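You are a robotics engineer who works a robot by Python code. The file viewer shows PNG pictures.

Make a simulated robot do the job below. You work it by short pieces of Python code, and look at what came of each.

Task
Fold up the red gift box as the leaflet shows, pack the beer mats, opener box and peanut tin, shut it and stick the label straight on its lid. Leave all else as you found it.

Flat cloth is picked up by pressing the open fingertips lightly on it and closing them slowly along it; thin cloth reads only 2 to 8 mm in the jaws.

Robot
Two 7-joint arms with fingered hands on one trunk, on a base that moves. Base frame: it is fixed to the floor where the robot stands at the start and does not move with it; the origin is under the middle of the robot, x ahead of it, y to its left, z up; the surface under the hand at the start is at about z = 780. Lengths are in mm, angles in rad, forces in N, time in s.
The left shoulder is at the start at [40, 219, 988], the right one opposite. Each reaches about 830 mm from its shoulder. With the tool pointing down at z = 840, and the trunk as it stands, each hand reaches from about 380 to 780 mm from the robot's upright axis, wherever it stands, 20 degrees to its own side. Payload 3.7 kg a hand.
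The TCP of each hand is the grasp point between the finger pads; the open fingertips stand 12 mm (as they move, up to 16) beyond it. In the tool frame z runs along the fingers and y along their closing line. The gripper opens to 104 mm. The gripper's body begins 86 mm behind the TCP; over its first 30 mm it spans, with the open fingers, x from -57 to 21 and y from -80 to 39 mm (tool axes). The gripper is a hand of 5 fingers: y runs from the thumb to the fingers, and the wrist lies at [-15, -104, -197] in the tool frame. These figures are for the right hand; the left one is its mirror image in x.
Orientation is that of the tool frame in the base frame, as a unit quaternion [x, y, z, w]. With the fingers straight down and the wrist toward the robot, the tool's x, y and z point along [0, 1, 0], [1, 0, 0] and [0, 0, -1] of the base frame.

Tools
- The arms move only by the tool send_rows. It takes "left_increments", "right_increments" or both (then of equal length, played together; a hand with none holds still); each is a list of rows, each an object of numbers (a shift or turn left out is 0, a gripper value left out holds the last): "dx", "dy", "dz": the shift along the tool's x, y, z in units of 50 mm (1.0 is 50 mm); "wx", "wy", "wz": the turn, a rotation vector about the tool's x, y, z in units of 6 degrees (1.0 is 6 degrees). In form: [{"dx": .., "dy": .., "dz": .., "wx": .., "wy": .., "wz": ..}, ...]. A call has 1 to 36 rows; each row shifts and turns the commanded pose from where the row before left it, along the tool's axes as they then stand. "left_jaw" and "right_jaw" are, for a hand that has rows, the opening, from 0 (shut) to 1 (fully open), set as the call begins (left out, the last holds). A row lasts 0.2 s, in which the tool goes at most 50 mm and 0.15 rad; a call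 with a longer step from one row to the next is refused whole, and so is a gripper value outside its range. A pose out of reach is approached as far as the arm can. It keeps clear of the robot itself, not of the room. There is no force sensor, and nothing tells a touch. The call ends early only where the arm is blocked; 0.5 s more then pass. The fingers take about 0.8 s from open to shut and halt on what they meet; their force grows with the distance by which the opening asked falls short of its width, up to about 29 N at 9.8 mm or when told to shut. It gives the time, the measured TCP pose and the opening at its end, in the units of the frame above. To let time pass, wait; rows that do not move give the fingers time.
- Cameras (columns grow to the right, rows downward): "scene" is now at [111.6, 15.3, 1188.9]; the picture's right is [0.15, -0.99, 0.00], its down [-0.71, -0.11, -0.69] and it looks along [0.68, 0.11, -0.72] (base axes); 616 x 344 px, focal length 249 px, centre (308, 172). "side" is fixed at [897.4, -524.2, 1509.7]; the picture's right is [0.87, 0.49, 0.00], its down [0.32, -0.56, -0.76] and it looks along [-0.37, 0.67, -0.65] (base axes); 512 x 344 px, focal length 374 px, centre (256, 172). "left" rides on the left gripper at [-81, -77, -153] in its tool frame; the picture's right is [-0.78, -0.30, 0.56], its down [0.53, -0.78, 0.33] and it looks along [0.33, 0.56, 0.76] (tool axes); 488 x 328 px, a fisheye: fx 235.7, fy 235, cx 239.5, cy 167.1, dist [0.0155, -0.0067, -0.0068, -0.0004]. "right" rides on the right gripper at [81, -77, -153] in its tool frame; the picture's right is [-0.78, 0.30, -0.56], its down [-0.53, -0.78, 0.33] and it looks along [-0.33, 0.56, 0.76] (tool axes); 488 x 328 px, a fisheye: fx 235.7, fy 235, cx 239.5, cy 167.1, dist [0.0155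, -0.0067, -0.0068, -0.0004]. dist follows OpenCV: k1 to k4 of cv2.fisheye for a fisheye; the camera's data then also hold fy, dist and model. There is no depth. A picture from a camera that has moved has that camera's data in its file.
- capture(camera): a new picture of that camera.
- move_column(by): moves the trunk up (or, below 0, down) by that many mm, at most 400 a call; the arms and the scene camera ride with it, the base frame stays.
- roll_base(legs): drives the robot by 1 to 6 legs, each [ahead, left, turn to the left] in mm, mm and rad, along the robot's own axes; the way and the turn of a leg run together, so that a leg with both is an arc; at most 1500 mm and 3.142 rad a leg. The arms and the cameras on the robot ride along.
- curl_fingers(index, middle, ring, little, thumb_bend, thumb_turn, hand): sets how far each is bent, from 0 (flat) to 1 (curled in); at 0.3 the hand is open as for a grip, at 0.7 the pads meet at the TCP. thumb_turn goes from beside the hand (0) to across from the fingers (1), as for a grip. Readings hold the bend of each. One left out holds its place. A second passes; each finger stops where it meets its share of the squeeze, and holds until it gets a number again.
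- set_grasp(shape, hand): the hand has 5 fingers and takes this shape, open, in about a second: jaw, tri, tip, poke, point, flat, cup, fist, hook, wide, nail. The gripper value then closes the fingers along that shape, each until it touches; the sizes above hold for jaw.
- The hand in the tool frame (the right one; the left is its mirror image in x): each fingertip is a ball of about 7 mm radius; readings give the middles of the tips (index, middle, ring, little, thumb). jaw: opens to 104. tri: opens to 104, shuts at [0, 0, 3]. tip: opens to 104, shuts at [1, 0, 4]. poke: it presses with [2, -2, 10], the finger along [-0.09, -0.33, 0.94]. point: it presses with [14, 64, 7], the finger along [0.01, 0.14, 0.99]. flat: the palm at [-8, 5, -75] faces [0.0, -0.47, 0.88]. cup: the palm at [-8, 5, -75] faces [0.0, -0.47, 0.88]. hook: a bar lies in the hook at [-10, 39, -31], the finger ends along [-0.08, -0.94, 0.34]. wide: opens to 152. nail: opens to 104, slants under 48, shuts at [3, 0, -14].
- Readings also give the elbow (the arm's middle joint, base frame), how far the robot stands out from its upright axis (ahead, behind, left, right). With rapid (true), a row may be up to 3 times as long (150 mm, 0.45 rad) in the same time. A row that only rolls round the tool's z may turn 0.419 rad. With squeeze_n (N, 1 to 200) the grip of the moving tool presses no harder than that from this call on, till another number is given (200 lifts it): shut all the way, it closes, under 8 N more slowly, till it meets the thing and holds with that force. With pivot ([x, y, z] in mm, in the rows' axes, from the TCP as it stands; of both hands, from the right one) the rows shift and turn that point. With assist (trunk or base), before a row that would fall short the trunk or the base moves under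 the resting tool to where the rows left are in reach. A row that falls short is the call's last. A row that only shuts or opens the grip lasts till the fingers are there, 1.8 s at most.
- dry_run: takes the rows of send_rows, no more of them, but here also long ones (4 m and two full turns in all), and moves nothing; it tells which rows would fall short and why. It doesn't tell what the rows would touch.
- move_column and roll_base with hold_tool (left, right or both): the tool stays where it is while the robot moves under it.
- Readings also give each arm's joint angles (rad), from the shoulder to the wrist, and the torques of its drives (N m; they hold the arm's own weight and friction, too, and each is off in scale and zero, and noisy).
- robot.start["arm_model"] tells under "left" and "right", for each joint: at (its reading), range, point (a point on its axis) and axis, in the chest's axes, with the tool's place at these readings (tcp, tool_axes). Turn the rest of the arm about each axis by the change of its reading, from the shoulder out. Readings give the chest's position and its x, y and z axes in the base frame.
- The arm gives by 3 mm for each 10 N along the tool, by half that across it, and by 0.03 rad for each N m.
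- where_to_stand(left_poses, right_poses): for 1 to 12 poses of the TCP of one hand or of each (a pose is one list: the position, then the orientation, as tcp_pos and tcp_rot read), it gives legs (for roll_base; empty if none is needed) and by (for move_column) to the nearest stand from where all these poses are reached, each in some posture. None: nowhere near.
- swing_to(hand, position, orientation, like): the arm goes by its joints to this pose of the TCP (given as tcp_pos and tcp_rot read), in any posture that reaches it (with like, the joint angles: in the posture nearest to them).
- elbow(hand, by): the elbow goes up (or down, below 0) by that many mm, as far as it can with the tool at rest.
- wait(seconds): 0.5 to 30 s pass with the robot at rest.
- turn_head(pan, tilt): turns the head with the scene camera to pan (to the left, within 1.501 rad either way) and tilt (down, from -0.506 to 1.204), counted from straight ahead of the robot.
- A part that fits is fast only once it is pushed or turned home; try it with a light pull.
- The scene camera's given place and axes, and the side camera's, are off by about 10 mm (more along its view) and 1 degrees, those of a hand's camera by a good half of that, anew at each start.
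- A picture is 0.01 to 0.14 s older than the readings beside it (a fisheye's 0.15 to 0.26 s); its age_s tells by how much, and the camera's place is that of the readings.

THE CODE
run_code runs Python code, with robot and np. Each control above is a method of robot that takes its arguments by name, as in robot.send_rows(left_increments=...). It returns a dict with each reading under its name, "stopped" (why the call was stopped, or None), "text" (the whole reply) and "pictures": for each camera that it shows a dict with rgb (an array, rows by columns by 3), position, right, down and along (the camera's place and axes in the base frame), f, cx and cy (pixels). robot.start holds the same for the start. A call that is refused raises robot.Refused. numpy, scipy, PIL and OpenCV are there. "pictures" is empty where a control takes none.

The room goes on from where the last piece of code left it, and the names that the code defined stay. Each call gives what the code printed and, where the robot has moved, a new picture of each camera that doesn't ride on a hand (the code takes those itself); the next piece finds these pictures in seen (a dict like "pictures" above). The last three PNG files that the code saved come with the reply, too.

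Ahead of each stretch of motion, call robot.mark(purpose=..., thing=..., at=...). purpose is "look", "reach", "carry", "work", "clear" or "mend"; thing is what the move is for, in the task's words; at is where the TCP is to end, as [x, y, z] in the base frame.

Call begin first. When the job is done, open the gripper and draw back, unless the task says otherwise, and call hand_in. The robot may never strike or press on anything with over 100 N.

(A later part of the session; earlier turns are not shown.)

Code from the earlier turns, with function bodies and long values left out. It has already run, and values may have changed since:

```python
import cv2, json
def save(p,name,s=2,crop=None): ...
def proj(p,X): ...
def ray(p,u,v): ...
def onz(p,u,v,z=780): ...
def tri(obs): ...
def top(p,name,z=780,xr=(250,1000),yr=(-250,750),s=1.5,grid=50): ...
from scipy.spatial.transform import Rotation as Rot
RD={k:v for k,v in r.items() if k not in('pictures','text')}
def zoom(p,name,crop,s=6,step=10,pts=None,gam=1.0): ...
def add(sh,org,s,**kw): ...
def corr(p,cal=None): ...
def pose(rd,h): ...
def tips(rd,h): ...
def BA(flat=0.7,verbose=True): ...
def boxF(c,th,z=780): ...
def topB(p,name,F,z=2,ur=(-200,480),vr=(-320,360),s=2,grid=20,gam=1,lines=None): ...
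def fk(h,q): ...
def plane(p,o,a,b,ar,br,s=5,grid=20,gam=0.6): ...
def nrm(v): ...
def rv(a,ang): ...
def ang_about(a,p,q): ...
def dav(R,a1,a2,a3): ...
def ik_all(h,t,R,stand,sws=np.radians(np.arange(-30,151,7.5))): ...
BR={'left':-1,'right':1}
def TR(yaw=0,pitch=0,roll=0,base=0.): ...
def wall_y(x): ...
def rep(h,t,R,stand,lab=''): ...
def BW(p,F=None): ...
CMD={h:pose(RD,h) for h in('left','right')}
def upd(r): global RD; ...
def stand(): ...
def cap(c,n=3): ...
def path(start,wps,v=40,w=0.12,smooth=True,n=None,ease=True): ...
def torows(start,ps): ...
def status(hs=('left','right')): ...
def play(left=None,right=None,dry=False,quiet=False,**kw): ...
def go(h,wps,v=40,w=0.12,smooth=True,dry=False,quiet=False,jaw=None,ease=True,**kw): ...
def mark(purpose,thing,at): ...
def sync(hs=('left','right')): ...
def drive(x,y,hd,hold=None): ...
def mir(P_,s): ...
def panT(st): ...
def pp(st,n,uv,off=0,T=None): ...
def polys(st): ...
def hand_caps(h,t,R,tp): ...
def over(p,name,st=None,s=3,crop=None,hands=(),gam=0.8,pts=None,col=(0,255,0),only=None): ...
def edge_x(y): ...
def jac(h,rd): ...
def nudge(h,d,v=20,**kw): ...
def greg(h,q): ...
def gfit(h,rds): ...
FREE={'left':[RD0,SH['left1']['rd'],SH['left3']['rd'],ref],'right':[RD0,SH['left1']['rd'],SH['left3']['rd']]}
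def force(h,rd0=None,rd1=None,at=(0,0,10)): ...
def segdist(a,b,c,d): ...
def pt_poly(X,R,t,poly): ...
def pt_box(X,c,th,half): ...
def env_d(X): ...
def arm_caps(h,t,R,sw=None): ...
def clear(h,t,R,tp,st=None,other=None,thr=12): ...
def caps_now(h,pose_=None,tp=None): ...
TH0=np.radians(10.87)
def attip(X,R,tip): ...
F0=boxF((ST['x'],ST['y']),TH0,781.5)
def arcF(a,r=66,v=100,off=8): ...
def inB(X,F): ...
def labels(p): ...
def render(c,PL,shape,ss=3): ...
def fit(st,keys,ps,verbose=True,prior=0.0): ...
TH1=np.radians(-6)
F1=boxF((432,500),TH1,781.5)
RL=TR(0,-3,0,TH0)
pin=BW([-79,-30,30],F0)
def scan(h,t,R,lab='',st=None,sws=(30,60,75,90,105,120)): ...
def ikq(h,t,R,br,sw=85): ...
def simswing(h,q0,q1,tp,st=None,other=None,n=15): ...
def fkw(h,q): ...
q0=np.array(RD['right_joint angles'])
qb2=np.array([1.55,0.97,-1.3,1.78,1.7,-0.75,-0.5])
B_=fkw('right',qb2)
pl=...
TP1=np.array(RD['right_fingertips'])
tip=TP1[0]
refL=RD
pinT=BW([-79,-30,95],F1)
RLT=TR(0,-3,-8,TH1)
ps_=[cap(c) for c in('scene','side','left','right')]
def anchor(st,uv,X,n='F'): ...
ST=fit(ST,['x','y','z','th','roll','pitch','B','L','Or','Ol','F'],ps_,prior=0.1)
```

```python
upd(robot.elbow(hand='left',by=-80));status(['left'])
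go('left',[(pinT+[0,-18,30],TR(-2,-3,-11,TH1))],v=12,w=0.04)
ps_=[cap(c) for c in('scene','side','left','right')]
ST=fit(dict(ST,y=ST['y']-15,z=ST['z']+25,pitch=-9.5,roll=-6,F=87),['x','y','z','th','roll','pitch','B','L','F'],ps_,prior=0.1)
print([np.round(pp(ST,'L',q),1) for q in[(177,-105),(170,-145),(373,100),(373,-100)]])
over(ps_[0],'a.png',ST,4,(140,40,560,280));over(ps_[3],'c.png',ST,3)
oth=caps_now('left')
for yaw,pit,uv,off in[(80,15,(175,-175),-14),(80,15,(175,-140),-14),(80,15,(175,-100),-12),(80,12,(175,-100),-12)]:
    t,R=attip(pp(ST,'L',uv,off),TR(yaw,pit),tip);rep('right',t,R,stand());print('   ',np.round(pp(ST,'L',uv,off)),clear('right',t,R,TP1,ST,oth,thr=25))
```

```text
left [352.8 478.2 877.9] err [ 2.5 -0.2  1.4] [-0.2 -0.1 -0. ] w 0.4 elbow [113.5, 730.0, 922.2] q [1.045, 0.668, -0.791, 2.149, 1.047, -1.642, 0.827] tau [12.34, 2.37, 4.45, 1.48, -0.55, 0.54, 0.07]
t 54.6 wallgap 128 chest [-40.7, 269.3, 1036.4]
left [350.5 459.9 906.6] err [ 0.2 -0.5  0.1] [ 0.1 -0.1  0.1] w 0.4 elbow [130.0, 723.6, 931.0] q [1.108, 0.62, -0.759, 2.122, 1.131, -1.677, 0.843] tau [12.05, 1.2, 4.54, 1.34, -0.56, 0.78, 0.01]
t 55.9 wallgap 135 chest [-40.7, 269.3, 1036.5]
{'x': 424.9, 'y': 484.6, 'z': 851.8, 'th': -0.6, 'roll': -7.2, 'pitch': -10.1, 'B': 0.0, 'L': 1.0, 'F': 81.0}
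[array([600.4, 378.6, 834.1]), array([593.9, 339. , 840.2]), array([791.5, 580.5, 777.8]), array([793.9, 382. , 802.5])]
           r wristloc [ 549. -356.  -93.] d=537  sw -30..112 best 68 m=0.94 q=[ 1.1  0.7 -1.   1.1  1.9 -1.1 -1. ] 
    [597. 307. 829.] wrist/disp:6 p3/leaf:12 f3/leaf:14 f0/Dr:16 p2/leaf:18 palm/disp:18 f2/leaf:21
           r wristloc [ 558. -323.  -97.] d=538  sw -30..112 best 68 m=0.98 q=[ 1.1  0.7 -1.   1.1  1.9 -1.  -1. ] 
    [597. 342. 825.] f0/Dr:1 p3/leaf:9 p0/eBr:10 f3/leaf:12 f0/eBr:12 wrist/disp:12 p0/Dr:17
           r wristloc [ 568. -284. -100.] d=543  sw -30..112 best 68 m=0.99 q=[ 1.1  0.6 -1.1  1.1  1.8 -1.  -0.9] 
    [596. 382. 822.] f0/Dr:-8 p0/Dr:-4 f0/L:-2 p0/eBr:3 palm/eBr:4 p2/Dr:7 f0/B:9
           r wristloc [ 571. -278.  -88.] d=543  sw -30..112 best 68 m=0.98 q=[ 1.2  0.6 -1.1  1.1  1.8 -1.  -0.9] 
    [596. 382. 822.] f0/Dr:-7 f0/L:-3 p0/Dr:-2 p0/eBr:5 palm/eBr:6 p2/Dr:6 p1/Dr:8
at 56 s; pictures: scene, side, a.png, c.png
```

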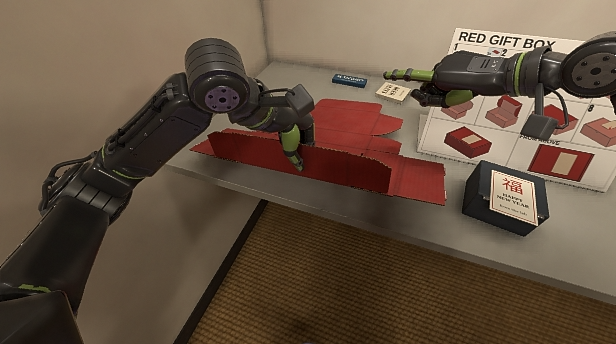

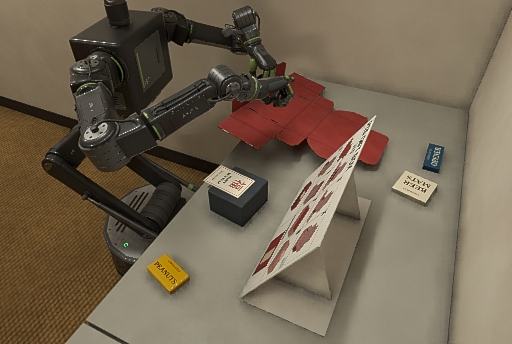

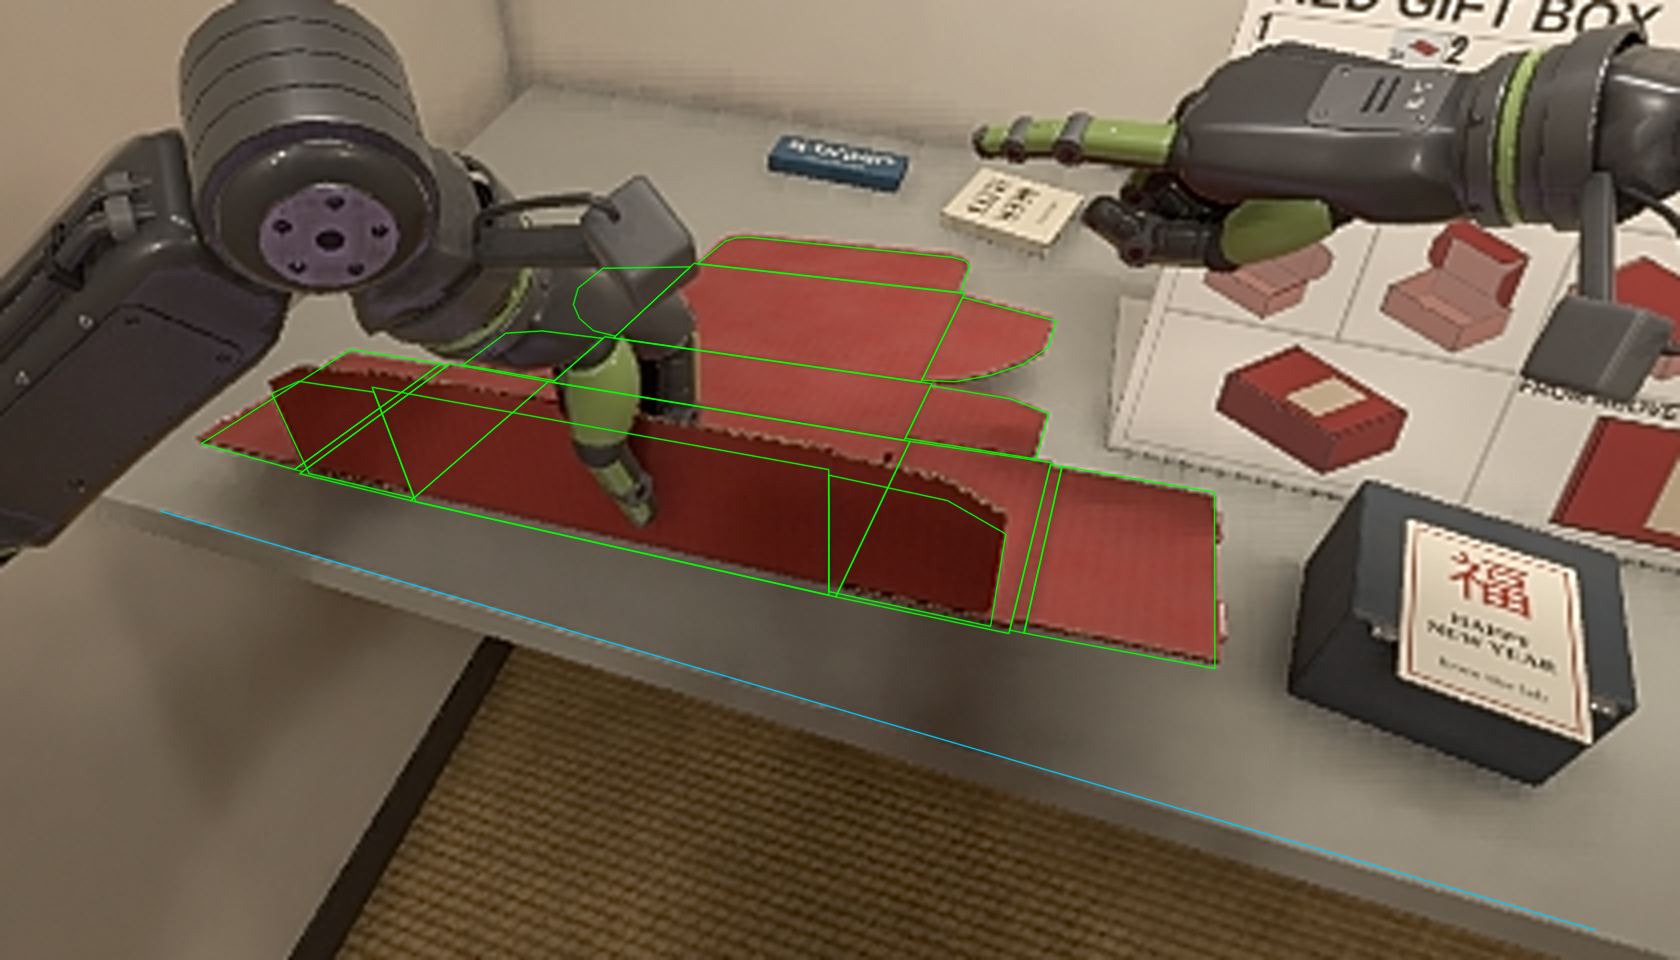

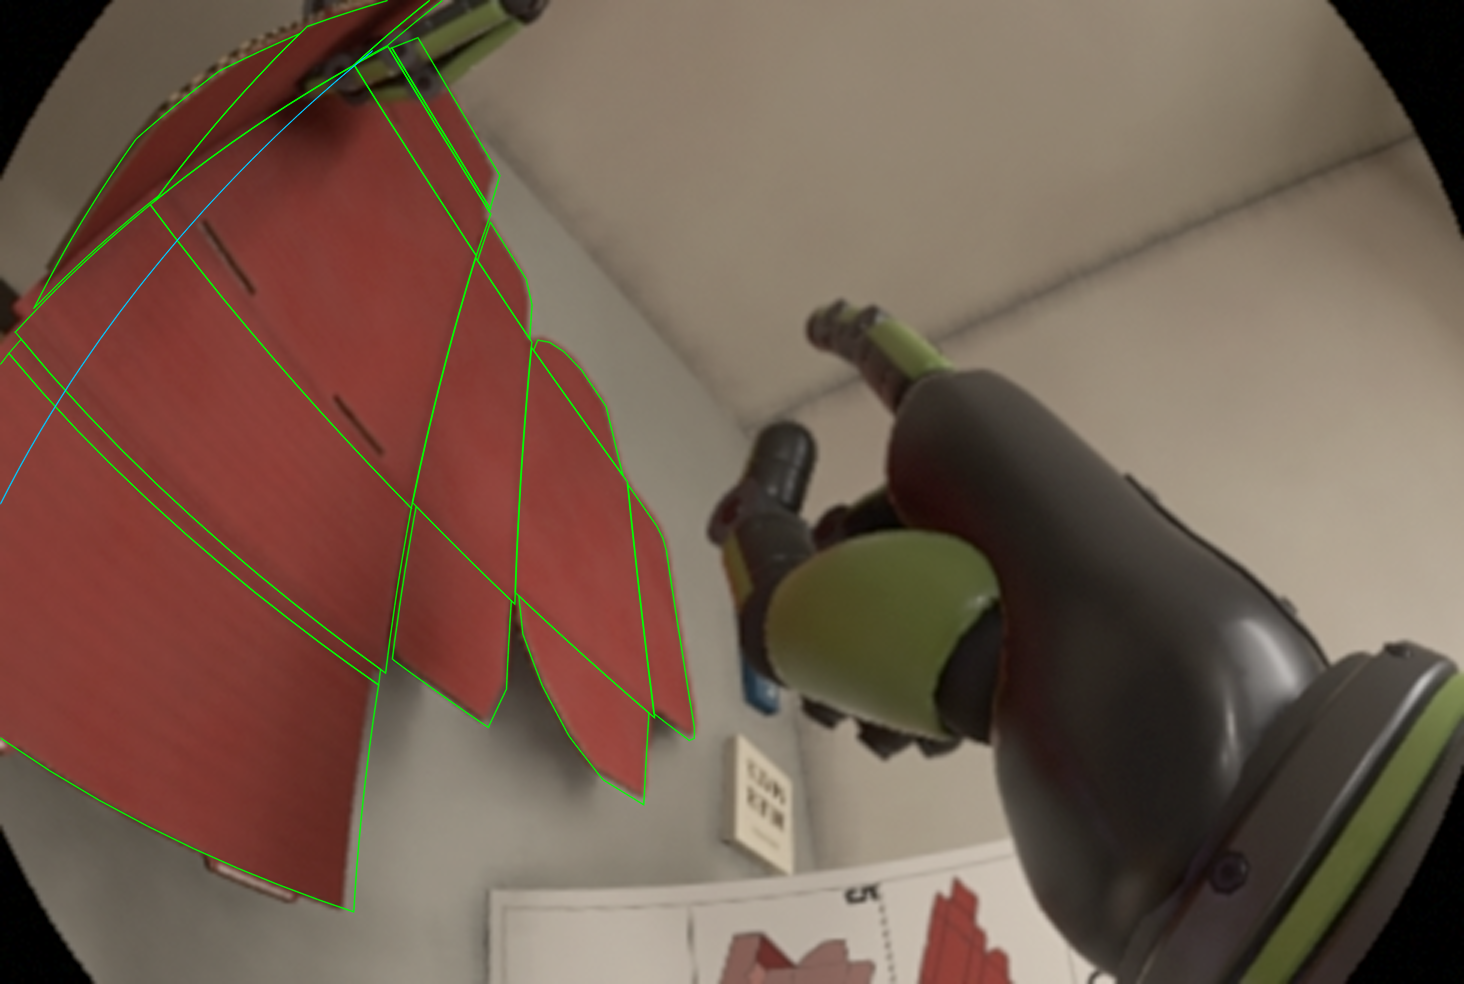

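```python
t,R=pose(RD,'right');cs_,cr_=corr(ps_[0]),corr(ps_[3])
for n,a,b in[('ip',(1138,250),(735,525)),('mcp',(1222,243),(775,615)),('base',(1330,212),(985,660)),('tip',(1100,210),(785,452)),('itip',(987,138),(828,328)),('pip',(1070,140),(868,335))]:
    X,e=tri([(cs_,140+a[0]/4-.4,40+a[1]/4-.4),(cr_,b[0]/3-.4,b[1]/3-.4)]);print(n,np.round(R.T@(X-t)),e)
```

```text
ip [ 22.  16. -31.] [np.float64(0.6), np.float64(0.6)]
mcp [ 16.  -9. -52.] [np.float64(2.5), np.float64(2.5)]
base [ 13. -26. -96.] [np.float64(1.0), np.float64(1.0)]
tip [ 18.  40. -34.] [np.float64(0.4), np.float64(0.4)]
itip [ 13. 100. -26.] [np.float64(0.8), np.float64(0.8)]
pip [ 16.  70. -55.] [np.float64(1.1), np.float64(1.1)]
at 56 s; pictures: none, as the robot has not moved
```

```python
_hc=hand_caps
def hand_caps(h,t,R,tp):
    cs=_hc(h,t,R,tp);tp=np.array(tp,float);m=1 if h=='right' else -1
    if tp[4][1]>25:
        cs=[c for c in cs if c[3] not in('pt','ft')];W=lambda q:t+R@(np.array(q,float)*[m,1,1])
        cs+=[(W([11,-24,-90]),W([16,-9,-55]),18,'pt'),(W([16,-9,-52]),W([21,16,-31]),11,'ft'),(W([21,16,-31]),t+R@tp[4],8.5,'ft')]
    return cs
wps=[attip(pp(ST,'L',(163,-160),55),TR(74,8),tip),attip(pp(ST,'L',(165,-153),0),TR(76,11),tip),attip(pp(ST,'L',(174,-138),-17),TR(80,13),tip),attip(pp(ST,'L',(184,-116),-19),TR(85,13),tip)]
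pr=path(CMD['right'],wps,v=16)
for t,R in pr: print(np.round(t+R@tip),clear('right',t,R,TP1,ST,oth,thr=20))
play(right=pr,dry=True);
```

```text
[ 523.  357. 1020.] 
[ 535.  352. 1007.] 
[547. 347. 994.] 
[558. 342. 980.] 
[568. 338. 965.] 
[578. 335. 950.] 
[585. 332. 933.] 
[592. 331. 915.] 
[596. 331. 897.] 
[594. 331. 882.] 
[592. 331. 868.] ft/eBr:19
[590. 331. 853.] f0/Dr:8 f0/eBr:11 ft/eBr:14
[589. 332. 839.] f0/Dr:2 f0/eBr:5 p0/eBr:12 ft/eBr:18
[591. 338. 827.] f0/Dr:4 f0/eBr:7 p0/eBr:7 wrist/disp:17 p3/leaf:18
[596. 347. 820.] f0/Dr:1 p0/eBr:8 p3/leaf:9 f3/leaf:11 p0/Dr:11 f0/eBr:11 palm/leaf:16
[602. 359. 816.] f0/Dr:-5 p0/Dr:-3 f3/leaf:3 f2/leaf:10 palm/leaf:11 p3/leaf:12 ft/table:13
[604. 365. 816.] p0/Dr:-9 f0/Dr:-8 f3/leaf:-1 f2/leaf:6 palm/leaf:9 f0/L:11 ft/table:12
every row is in reach
right fingertips at the last pose, as now bent (base frame): [[605.0, 365.0, 816.0], [616.0, 253.0, 805.0], [630.0, 248.0, 809.0], [641.0, 248.0, 814.0], [594.0, 305.0, 811.0]]
at 56 s; pictures: scene, side
```

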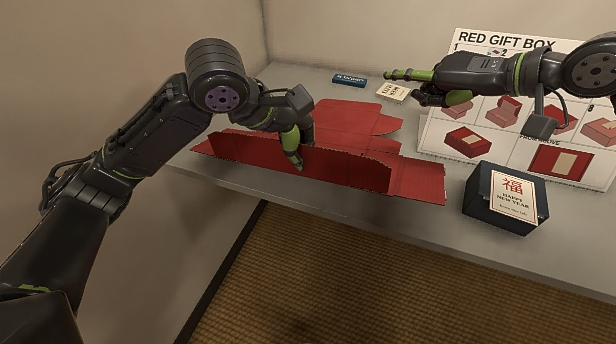

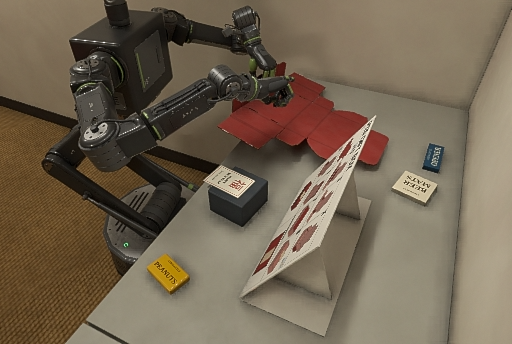

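```python
wps=[attip(pp(ST,'L',(162,-158),60),TR(70,8),tip),attip(pp(ST,'L',(164,-152),2),TR(73,11),tip),attip(pp(ST,'L',(170,-136),-16),TR(75,13),tip),attip(pp(ST,'L',(177,-114),-17),TR(78,13),tip)]
p1=path(CMD['right'],wps[:1],v=35);p2=path(wps[0],wps[1:],v=12)
for t,R in p2: print(np.round(t+R@tip),clear('right',t,R,TP1,ST,oth,thr=25))
mark('reach','red gift box back wall',wps[-1][0])
play(right=p1+p2[:5]);refR=RD;FREE['right'].append(RD)
ps_=[cap(c) for c in('scene','side','right')]
over(ps_[0],'a.png',ST,6,(280,70,480,220),hands=('right',));over(ps_[1],'b.png',ST,6,(190,80,430,240),hands=('right',));over(ps_[2],'c.png',ST,3,hands=('right',))
```

```text
[595. 333. 896.] 
[593. 333. 886.] 
[592. 333. 875.] ft/eBr:20
[591. 333. 864.] ft/eBr:13 f0/Dr:17 f0/eBr:18
[589. 333. 853.] f0/Dr:8 ft/eBr:10 f0/eBr:10 p0/eBr:24
[588. 332. 843.] f0/Dr:2 f0/eBr:5 p0/eBr:14 ft/eBr:14
[589. 336. 833.] f0/Dr:2 f0/eBr:3 p0/eBr:6 ft/eBr:19 wrist/disp:22
[590. 343. 825.] p0/eBr:2 f0/eBr:3 f0/Dr:4 wrist/disp:16 palm/eBr:19 p0/Dr:21 ft/table:22
[593. 352. 821.] p0/eBr:1 f0/Dr:1 f0/eBr:4 p0/Dr:11 palm/eBr:12 ft/table:17 f0/L:18
[596. 362. 819.] f0/Dr:-3 p0/Dr:1 p0/eBr:3 f0/eBr:8 palm/eBr:8 f0/L:12 ft/table:15
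[598. 368. 819.] f0/Dr:-7 p0/Dr:-3 p0/eBr:4 palm/eBr:8 f0/L:8 f0/eBr:10 ft/table:15
right [573.4 242.4 811.3] err [-0.5 -0.3  0. ] [-0.1  0.2 -0. ] w 45.9 elbow [322.6, -88.4, 983.2] q [1.319, 0.833, -1.326, 1.379, 1.852, -0.881, -0.641] tau [16.1, 1.77, 7.75, 1.49, 0.5, 0.77, 0.22]
t 59.0 wallgap 137 chest [-40.7, 268.9, 1034.9]
at 59 s; pictures: scene, side, a.png, b.png, c.png
```

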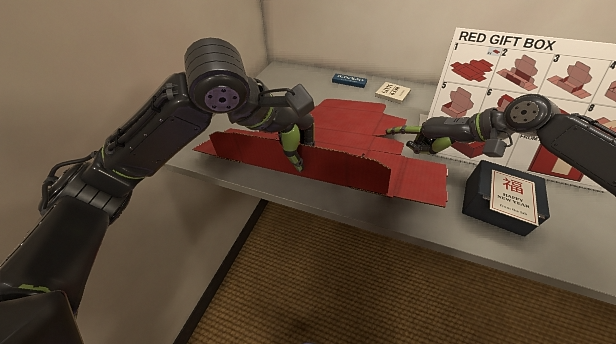

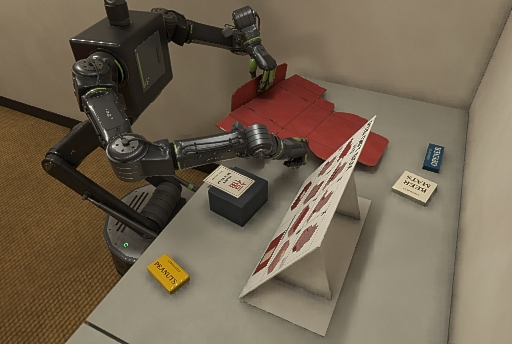

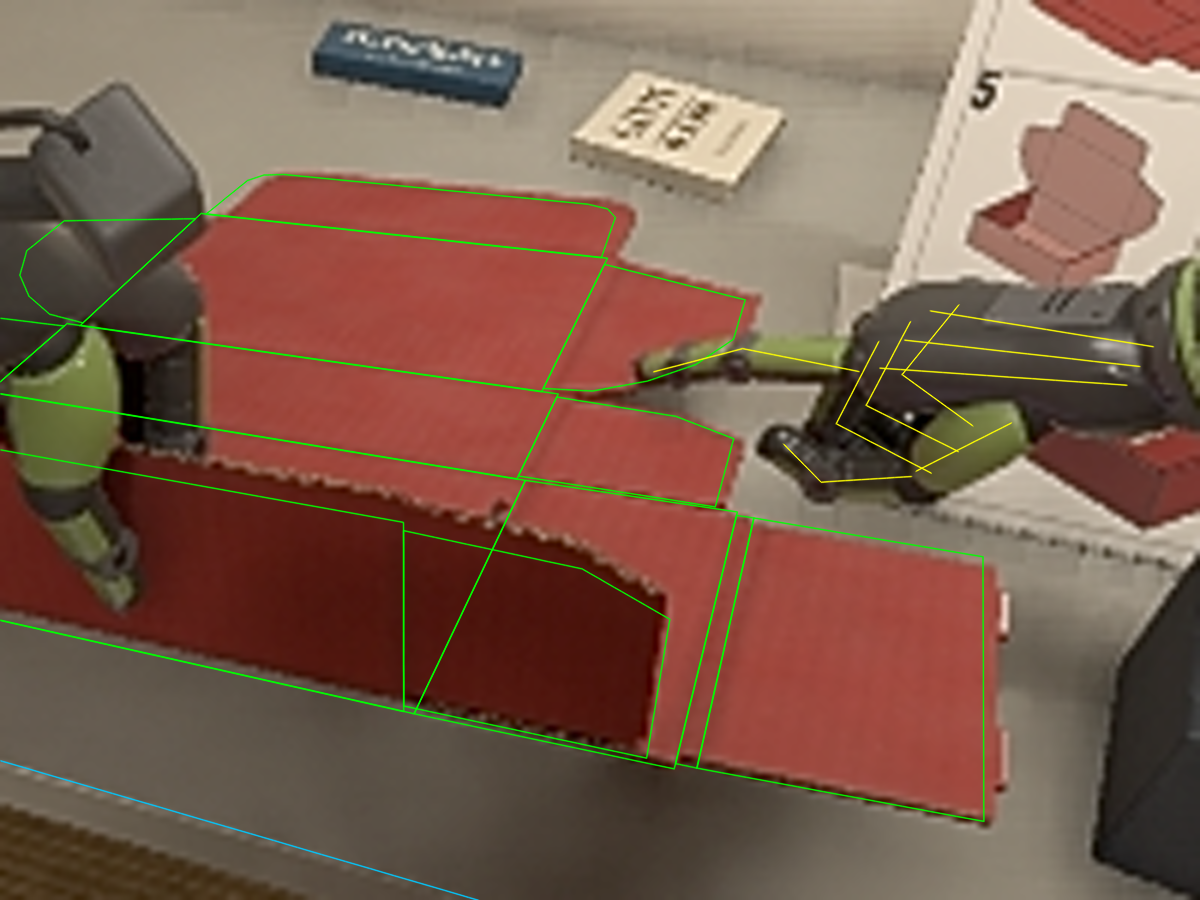

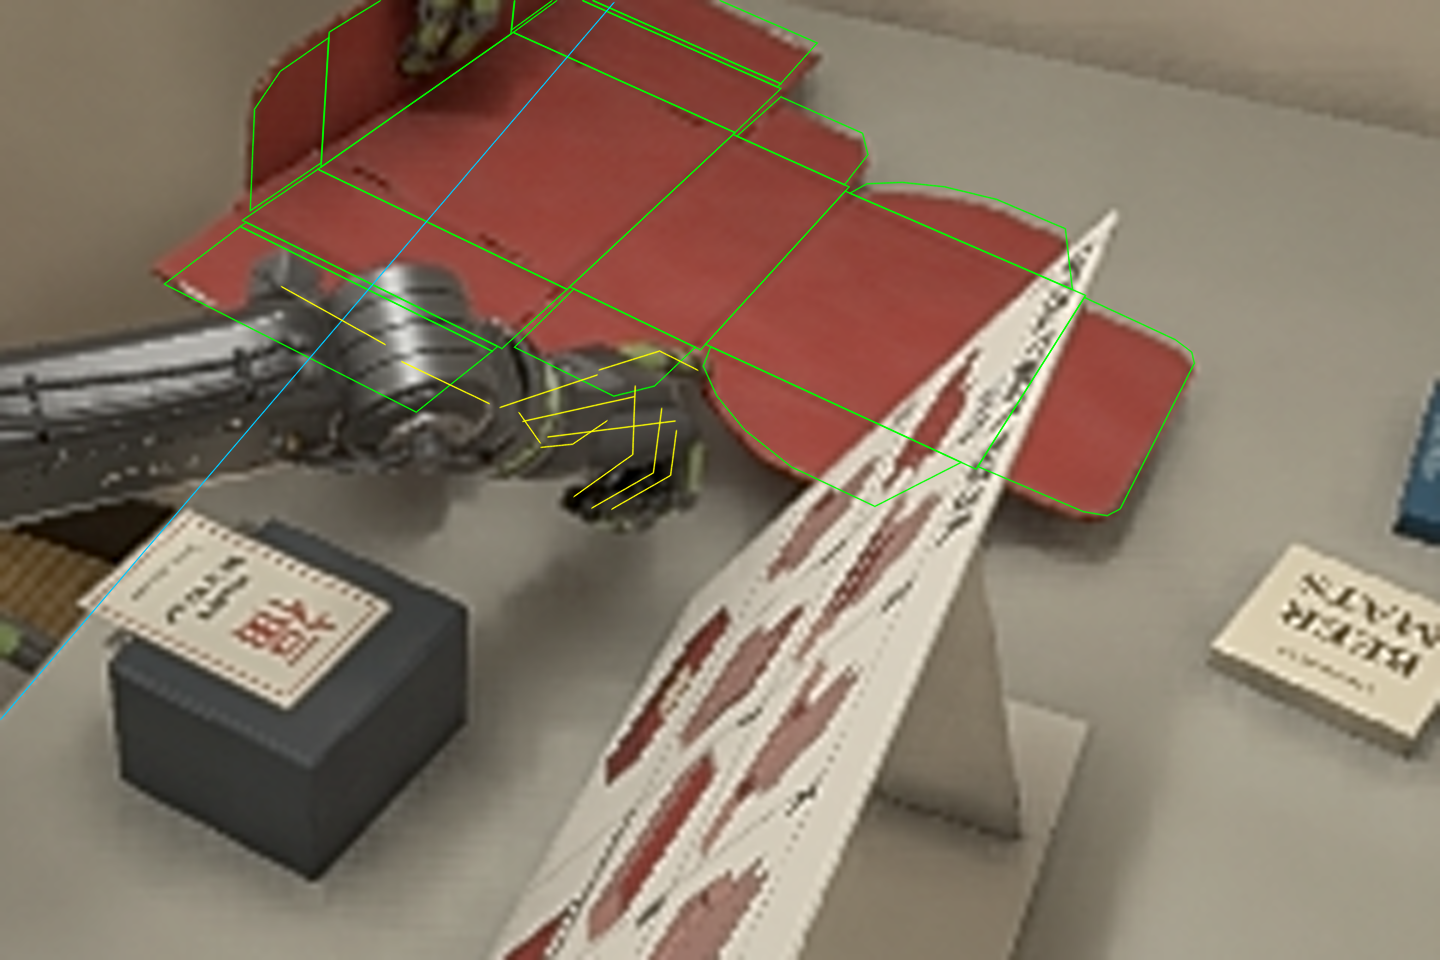

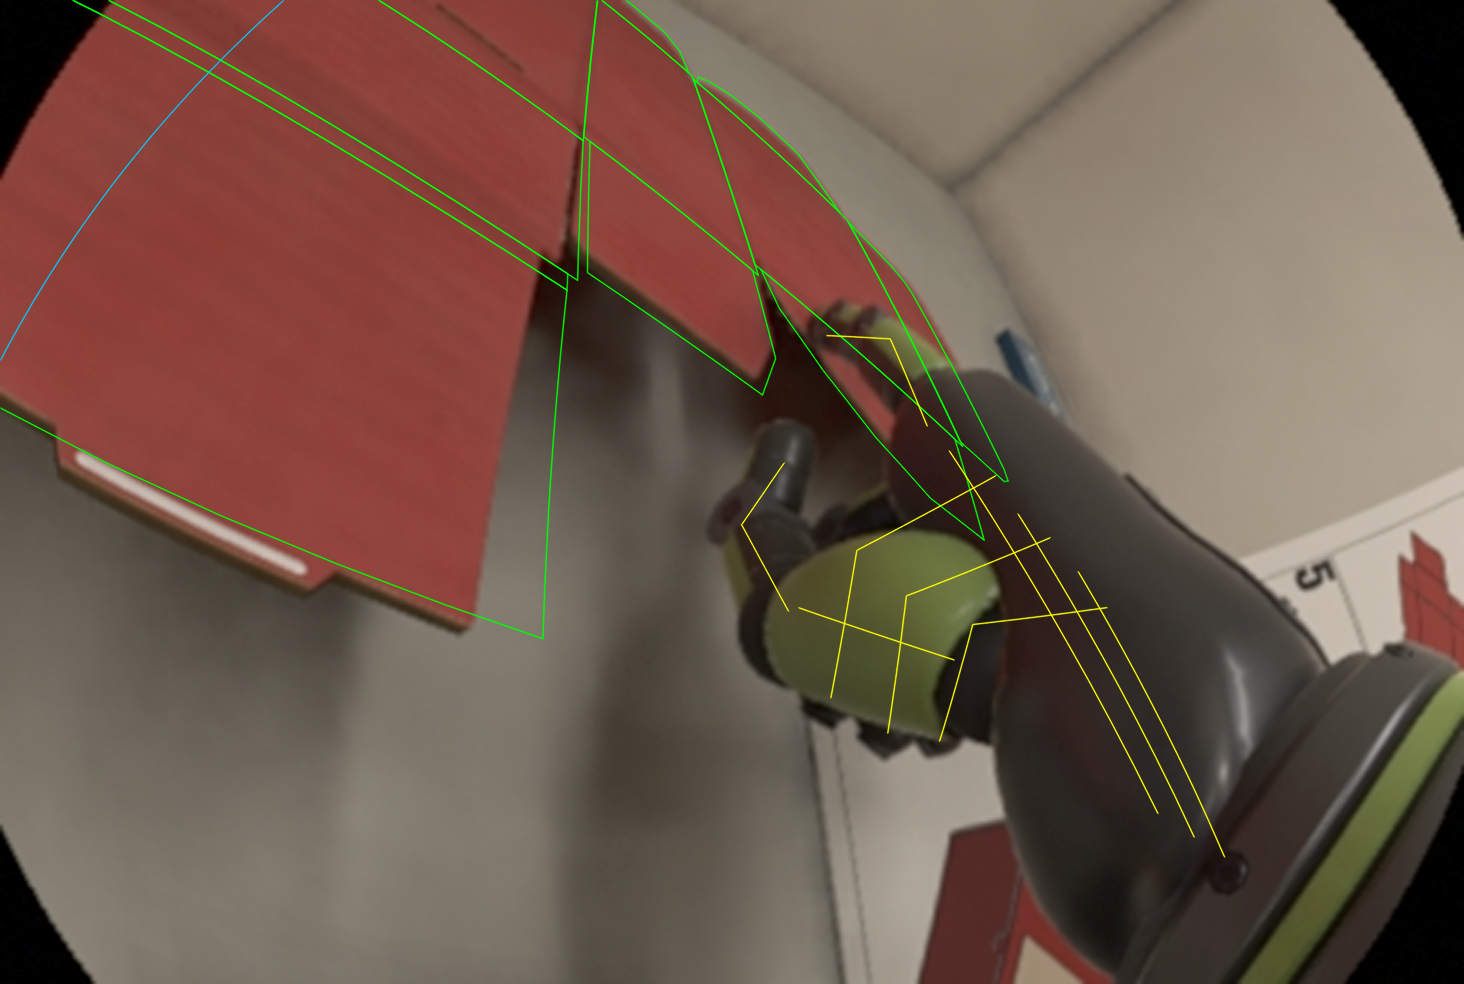

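```python
def fit(st,keys,ps,verbose=True,sig=None,iters=(3,3,2,2,1,1,1,0.7),tie=None):
    D=[(corr(p),)+labels(p)+(0.5 if p['cam'] in('left','right') else 1,) for p in ps];st=dict(st);st0=dict(st);sig=sig or {}
    sc={k:(0.3 if k in('th','pitch','roll') else 0.8 if k in('x','y','z') else 1.0) for k in keys}
    def resid(s,b):
        PL=polys(s);o=[]
        for c,red,bg,w in D:
            m=render(c,PL,red.shape,2);o.append(w*cv2.GaussianBlur(((red+bg)*m-red).astype(np.float32),(0,0),b).ravel())
        return np.concatenate(o)
    for b in iters:
        r0=resid(st,b);J=np.stack([(resid(dict(st,**{k:st.get(k,0)+sc[k]}),b)-resid(dict(st,**{k:st.get(k,0)-sc[k]}),b))/(2*sc[k]) for k in keys],1)
        pw=np.array([3.0/sig.get(k,15*sc[k]) for k in keys]);dx0=np.array([st.get(k,0)-st0.get(k,0) for k in keys])
        d=-np.linalg.solve(J.T@J+np.diag(pw**2),J.T@r0+pw**2*dx0);best=((r0**2).sum()+((pw*dx0)**2).sum(),st)
        for g in(0.5,1,2,3.5):
            s=dict(st,**{k:st.get(k,0)+g*x for k,x in zip(keys,d)});c_=(resid(s,b)**2).sum()+((pw*(dx0+g*d))**2).sum()
            if c_<best[0]: best=(c_,s)
        st=best[1]
    if verbose: print({k:round(float(st.get(k,0)),1) for k in keys})
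    return st
ps_.append(cap('left'))
ST=fit(dict(ST,F=87),['x','y','z','th','roll','pitch','B','L','F','Or'],ps_)
R_,t_=panT(ST)['L'];print('tip in lid',np.round(R_.T@(tips(RD,'right')[0]-t_),1))
over(ps_[0],'a.png',ST,6,(280,70,480,220),hands=('right',));over(ps_[2],'c.png',ST,3,hands=('right',))
```

```text
{'x': 423.6, 'y': 483.4, 'z': 854.5, 'th': -2.6, 'roll': -8.6, 'pitch': -12.0, 'B': 2.7, 'L': 0.8, 'F': 83.7, 'Or': -0.1}
tip in lid [ 169.3 -146.9    8.1]
at 59 s; pictures: a.png, c.png
```

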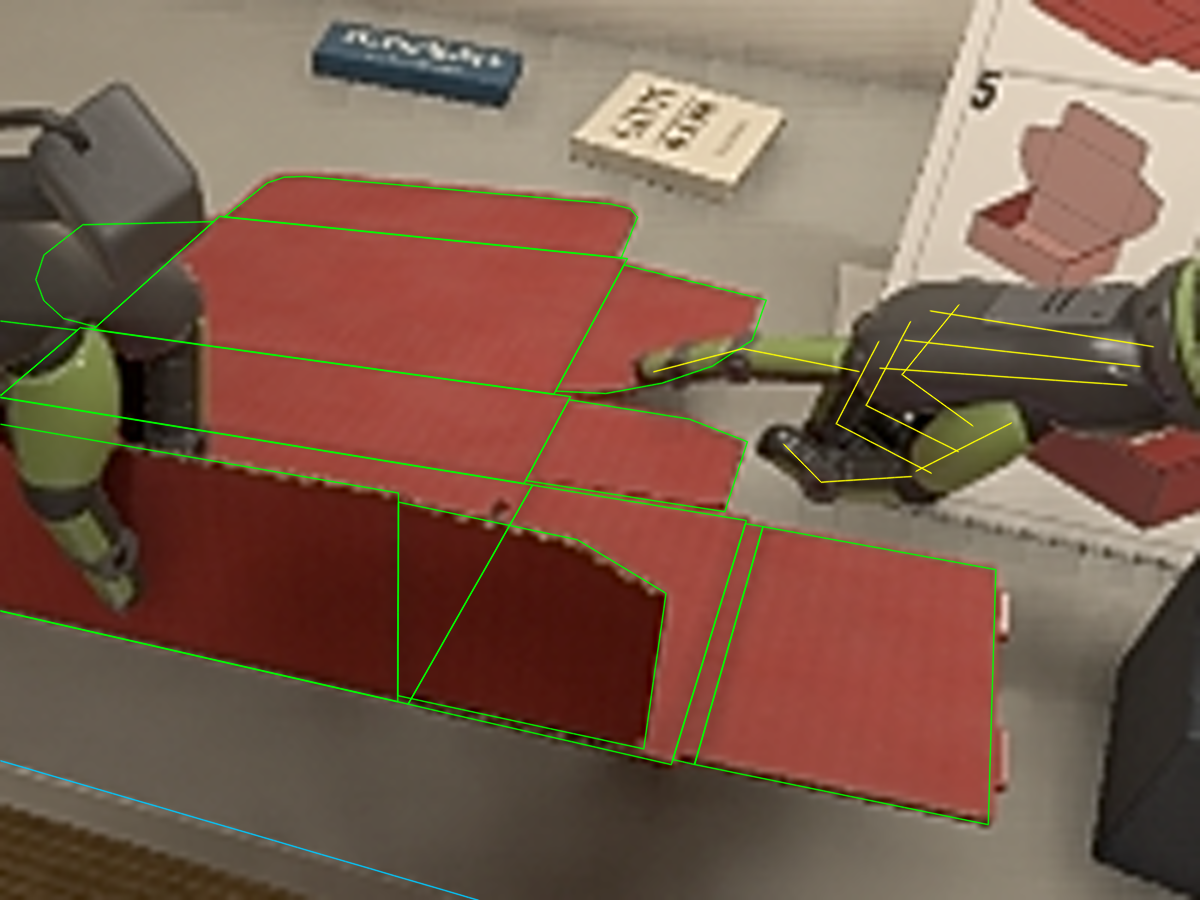

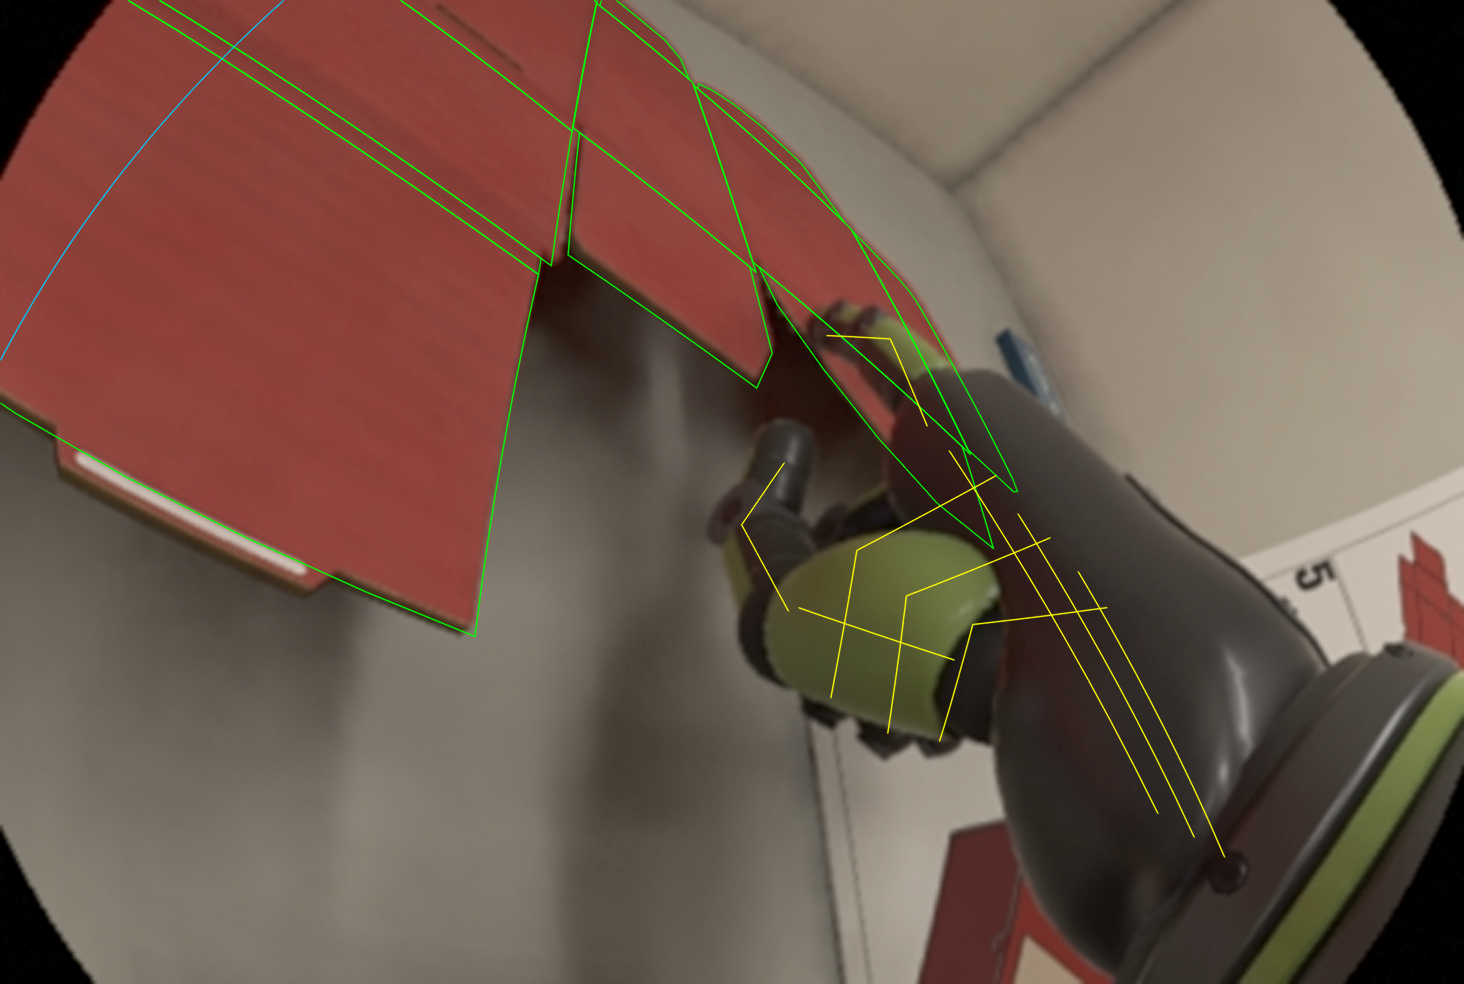

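```python
wps=[attip(pp(ST,'L',(160.5,-156),6),TR(72,10),tip),attip(pp(ST,'L',(161,-152),-13),TR(72,11),tip),attip(pp(ST,'L',(169,-134),-18),TR(74,13),tip),attip(pp(ST,'L',(177,-112),-18),TR(77,13),tip)]
p2=path(CMD['right'],wps,v=10)
for t,R in p2: print(np.round(t+R@tip),clear('right',t,R,TP1,ST,oth,thr=22))
play(right=p2)
ps_=[cap(c) for c in('scene','side','right','left')]
ST=fit(ST,['x','y','z','th','roll','pitch','B','L','F','Or','Dr'],ps_)
R_,t_=panT(ST)['L'];print('tip in lid',np.round(R_.T@(tips(RD,'right')[0]-t_),1))
over(ps_[0],'a.png',ST,6,(280,70,480,220),hands=('right',));over(ps_[2],'c.png',ST,3)
```

```text
[586. 329. 854.] f0/Dr:3 ft/eBr:10 f0/eBr:11 p0/eBr:21
[580. 323. 854.] f0/eBr:5 f0/Dr:9 ft/eBr:14 p0/eBr:18
[578. 324. 845.] f0/eBr:1 f0/Dr:7 p0/eBr:10 ft/eBr:17
[578. 324. 836.] f0/eBr:-1 p0/eBr:3 f0/Dr:9
[579. 328. 830.] p0/eBr:-1 f0/eBr:-0 f0/Dr:10 wrist/disp:16
[582. 335. 827.] p0/eBr:-1 f0/eBr:1 f0/Dr:8 wrist/disp:14 palm/eBr:19
[585. 343. 825.] p0/eBr:-1 f0/eBr:2 f0/Dr:4 palm/eBr:13 p0/Dr:15 wrist/disp:15 f0/L:21
[588. 351. 823.] f0/Dr:1 p0/eBr:1 f0/eBr:5 p0/Dr:7 palm/eBr:9 f0/L:15 wrist/disp:18
[592. 359. 822.] f0/Dr:-4 p0/Dr:-1 p0/eBr:3 palm/eBr:8 f0/eBr:8 f0/L:11 f0/B:17
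[593. 363. 821.] f0/Dr:-6 p0/Dr:-5 p0/eBr:4 palm/eBr:8 f0/L:9 f0/eBr:10 f0/B:16
right [585.6 275.7 775.7] err [0.3 1.8 0.3] [ 0.2 -0.   0.1] w 45.9 elbow [336.9, -53.1, 960.6] q [1.239, 0.707, -1.295, 1.211, 1.936, -0.859, -0.857] tau [16.72, 1.99, 7.42, 2.08, 0.63, 0.73, 0.19]
t 61.5 wallgap 135 chest [-41.4, 268.7, 1038.6]
{'x': 423.8, 'y': 482.4, 'z': 848.8, 'th': -2.0, 'roll': -9.1, 'pitch': -10.3, 'B': 3.2, 'L': -1.0, 'F': 83.2, 'Or': 3.1, 'Dr': -10.0}
tip in lid [ 175.4 -111.9  -20.1]
at 61 s; pictures: scene, side, a.png, c.png
```

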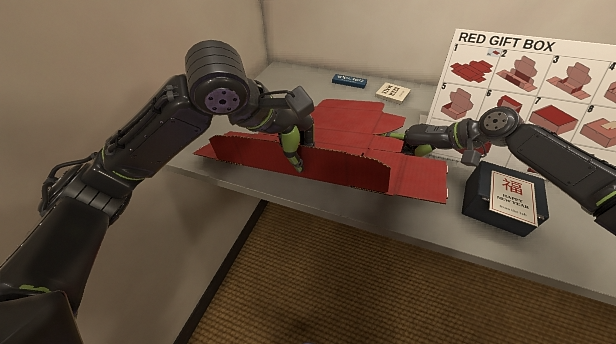

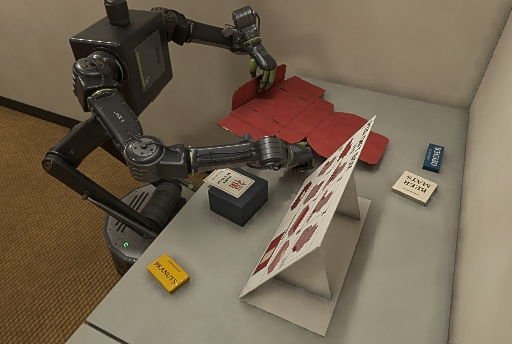

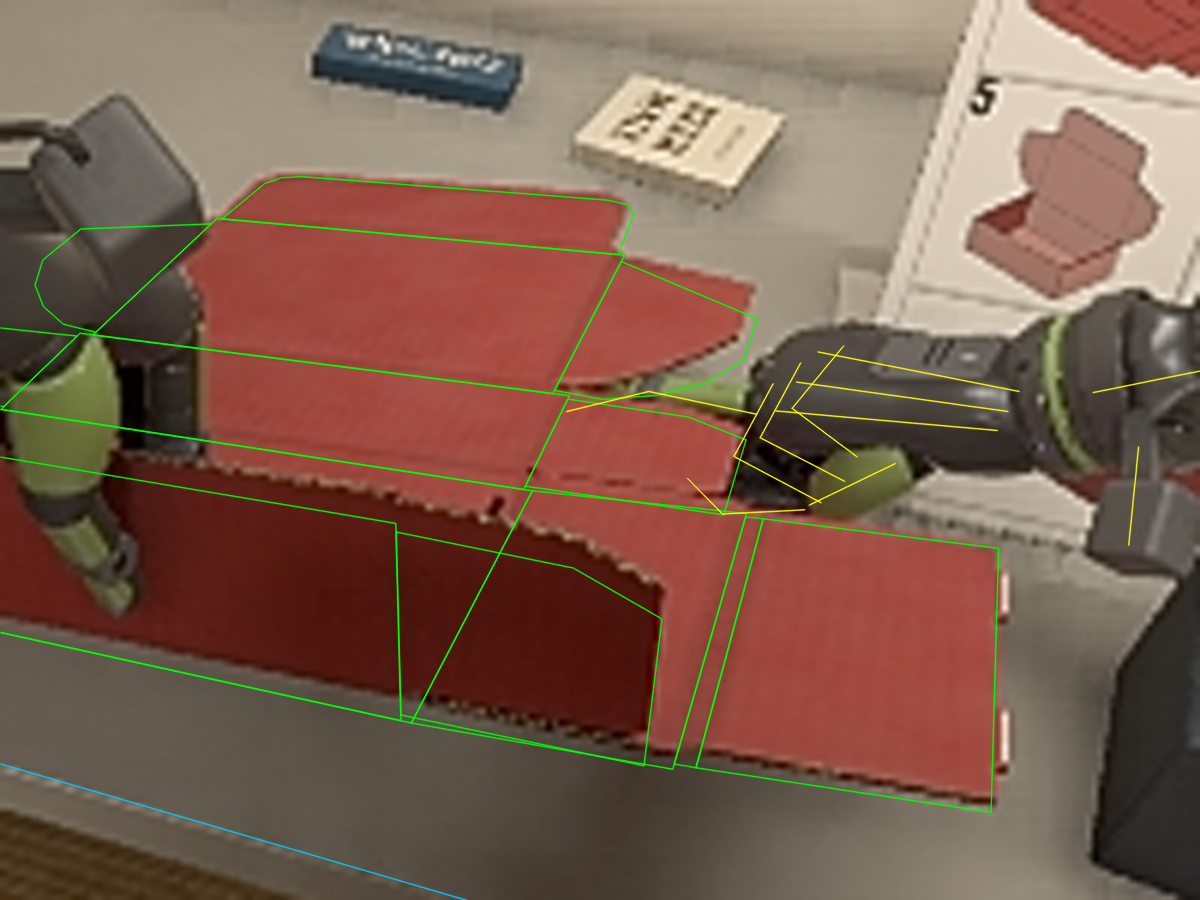

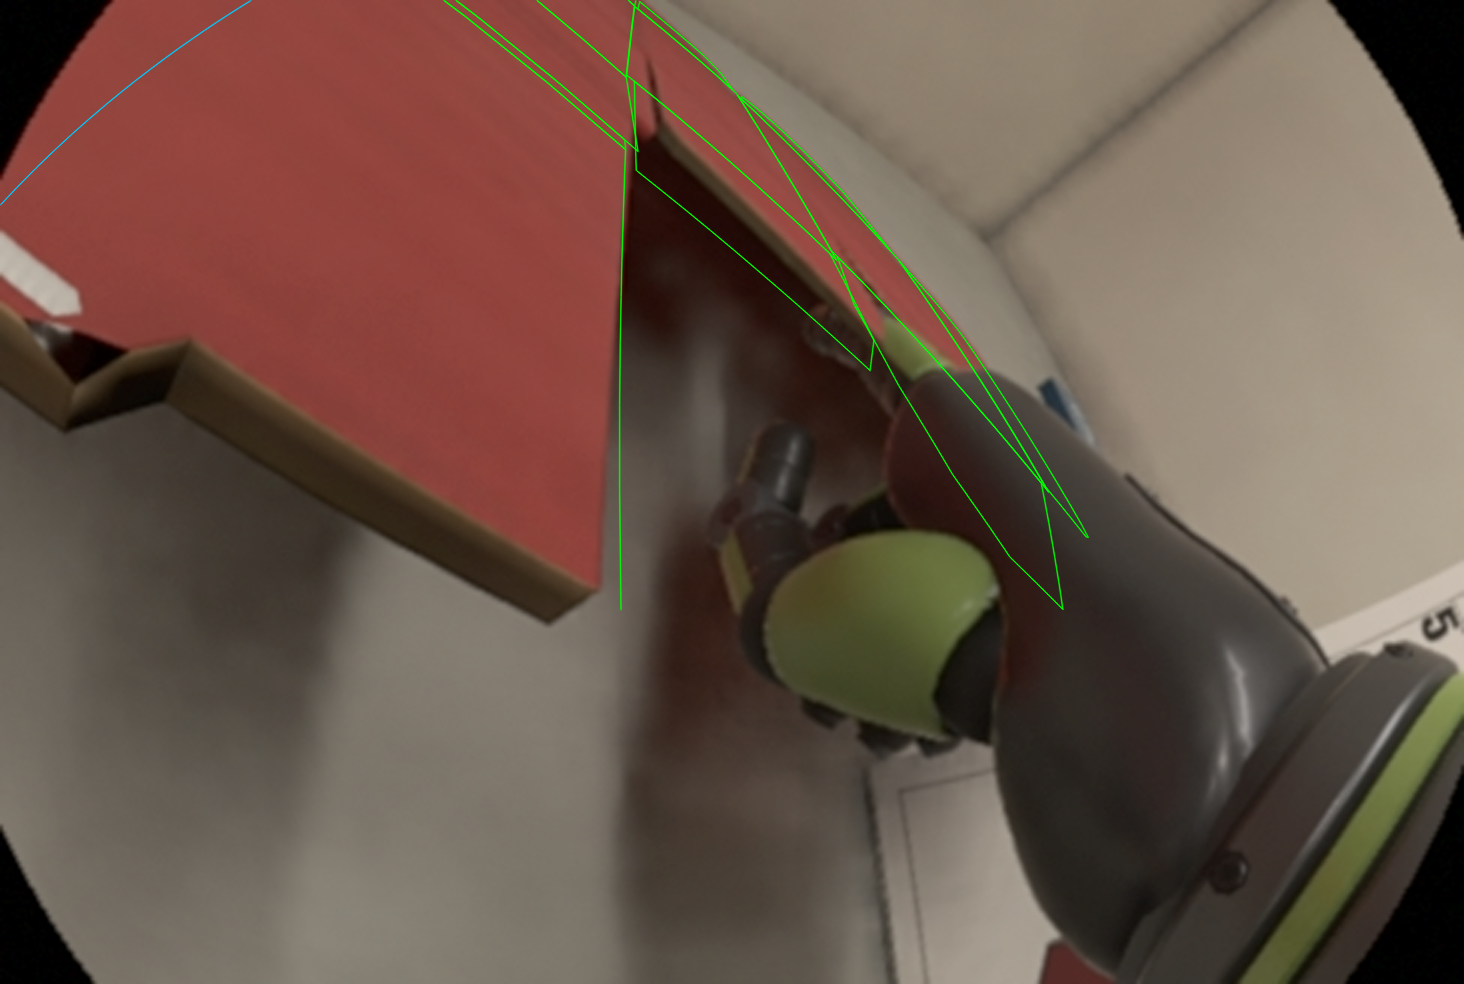

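```python
tipW=CMD['right'][0]+CMD['right'][1]@tip
hold=np.array([359,460,779.]);mark('work','red gift box back wall',tipW)
pl=path(CMD['left'],[((352,460,813),TR(-3,-2,0))],v=14)
pr=path(CMD['right'],[attip(tipW+[0,4,14],TR(80,15),tip)],n=len(pl))
play(left=pl,right=pr)
ps_=[cap(c) for c in('scene','side','left')]
ST=fit(dict(ST,z=798,pitch=12,roll=-1,B=0,L=-3,Dr=10,Or=0),['x','y','z','th','roll','pitch','B','L','F','Or','Ol','Dr'],ps_)
R_,t_=panT(ST)['L'];print('tip in lid',np.round(R_.T@(tips(RD,'right')[0]-t_),1))
over(ps_[0],'a.png',ST,4,(140,40,560,280),hands=('right',));over(cap('right'),'c.png',ST,3)
```

```text
left [353.8 459.9 814.6] err [ 1.8 -0.1  1.6] [ 0.1 -0.4  0.1] w 0.4 elbow [119.2, 710.6, 896.9] q [0.976, 0.6, -0.99, 2.192, 0.737, -1.665, 0.923] tau [10.45, 1.81, 4.2, 2.34, -0.4, 0.32, -0.12]
right [589.7 277.8 786.4] err [-0.6 -1.5  0. ] [-0.2  0.3 -0.3] w 47.3 elbow [336.6, -44.8, 960.4] q [1.241, 0.675, -1.251, 1.143, 1.986, -0.92, -0.948] tau [18.17, 1.29, 7.84, 2.06, 0.97, 0.8, 0.19]
t 63.5 wallgap 148 chest [-41.4, 268.3, 1038.5]
{'x': 431.6, 'y': 493.9, 'z': 794.4, 'th': 3.1, 'roll': -0.4, 'pitch': 14.7, 'B': 3.5, 'L': -3.2, 'F': 81.3, 'Or': 2.2, 'Ol': 3.8, 'Dr': 3.1}
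tip in lid [ 160.6 -136.2   -4.1]
at 63 s; pictures: scene, side, a.png, c.png
```

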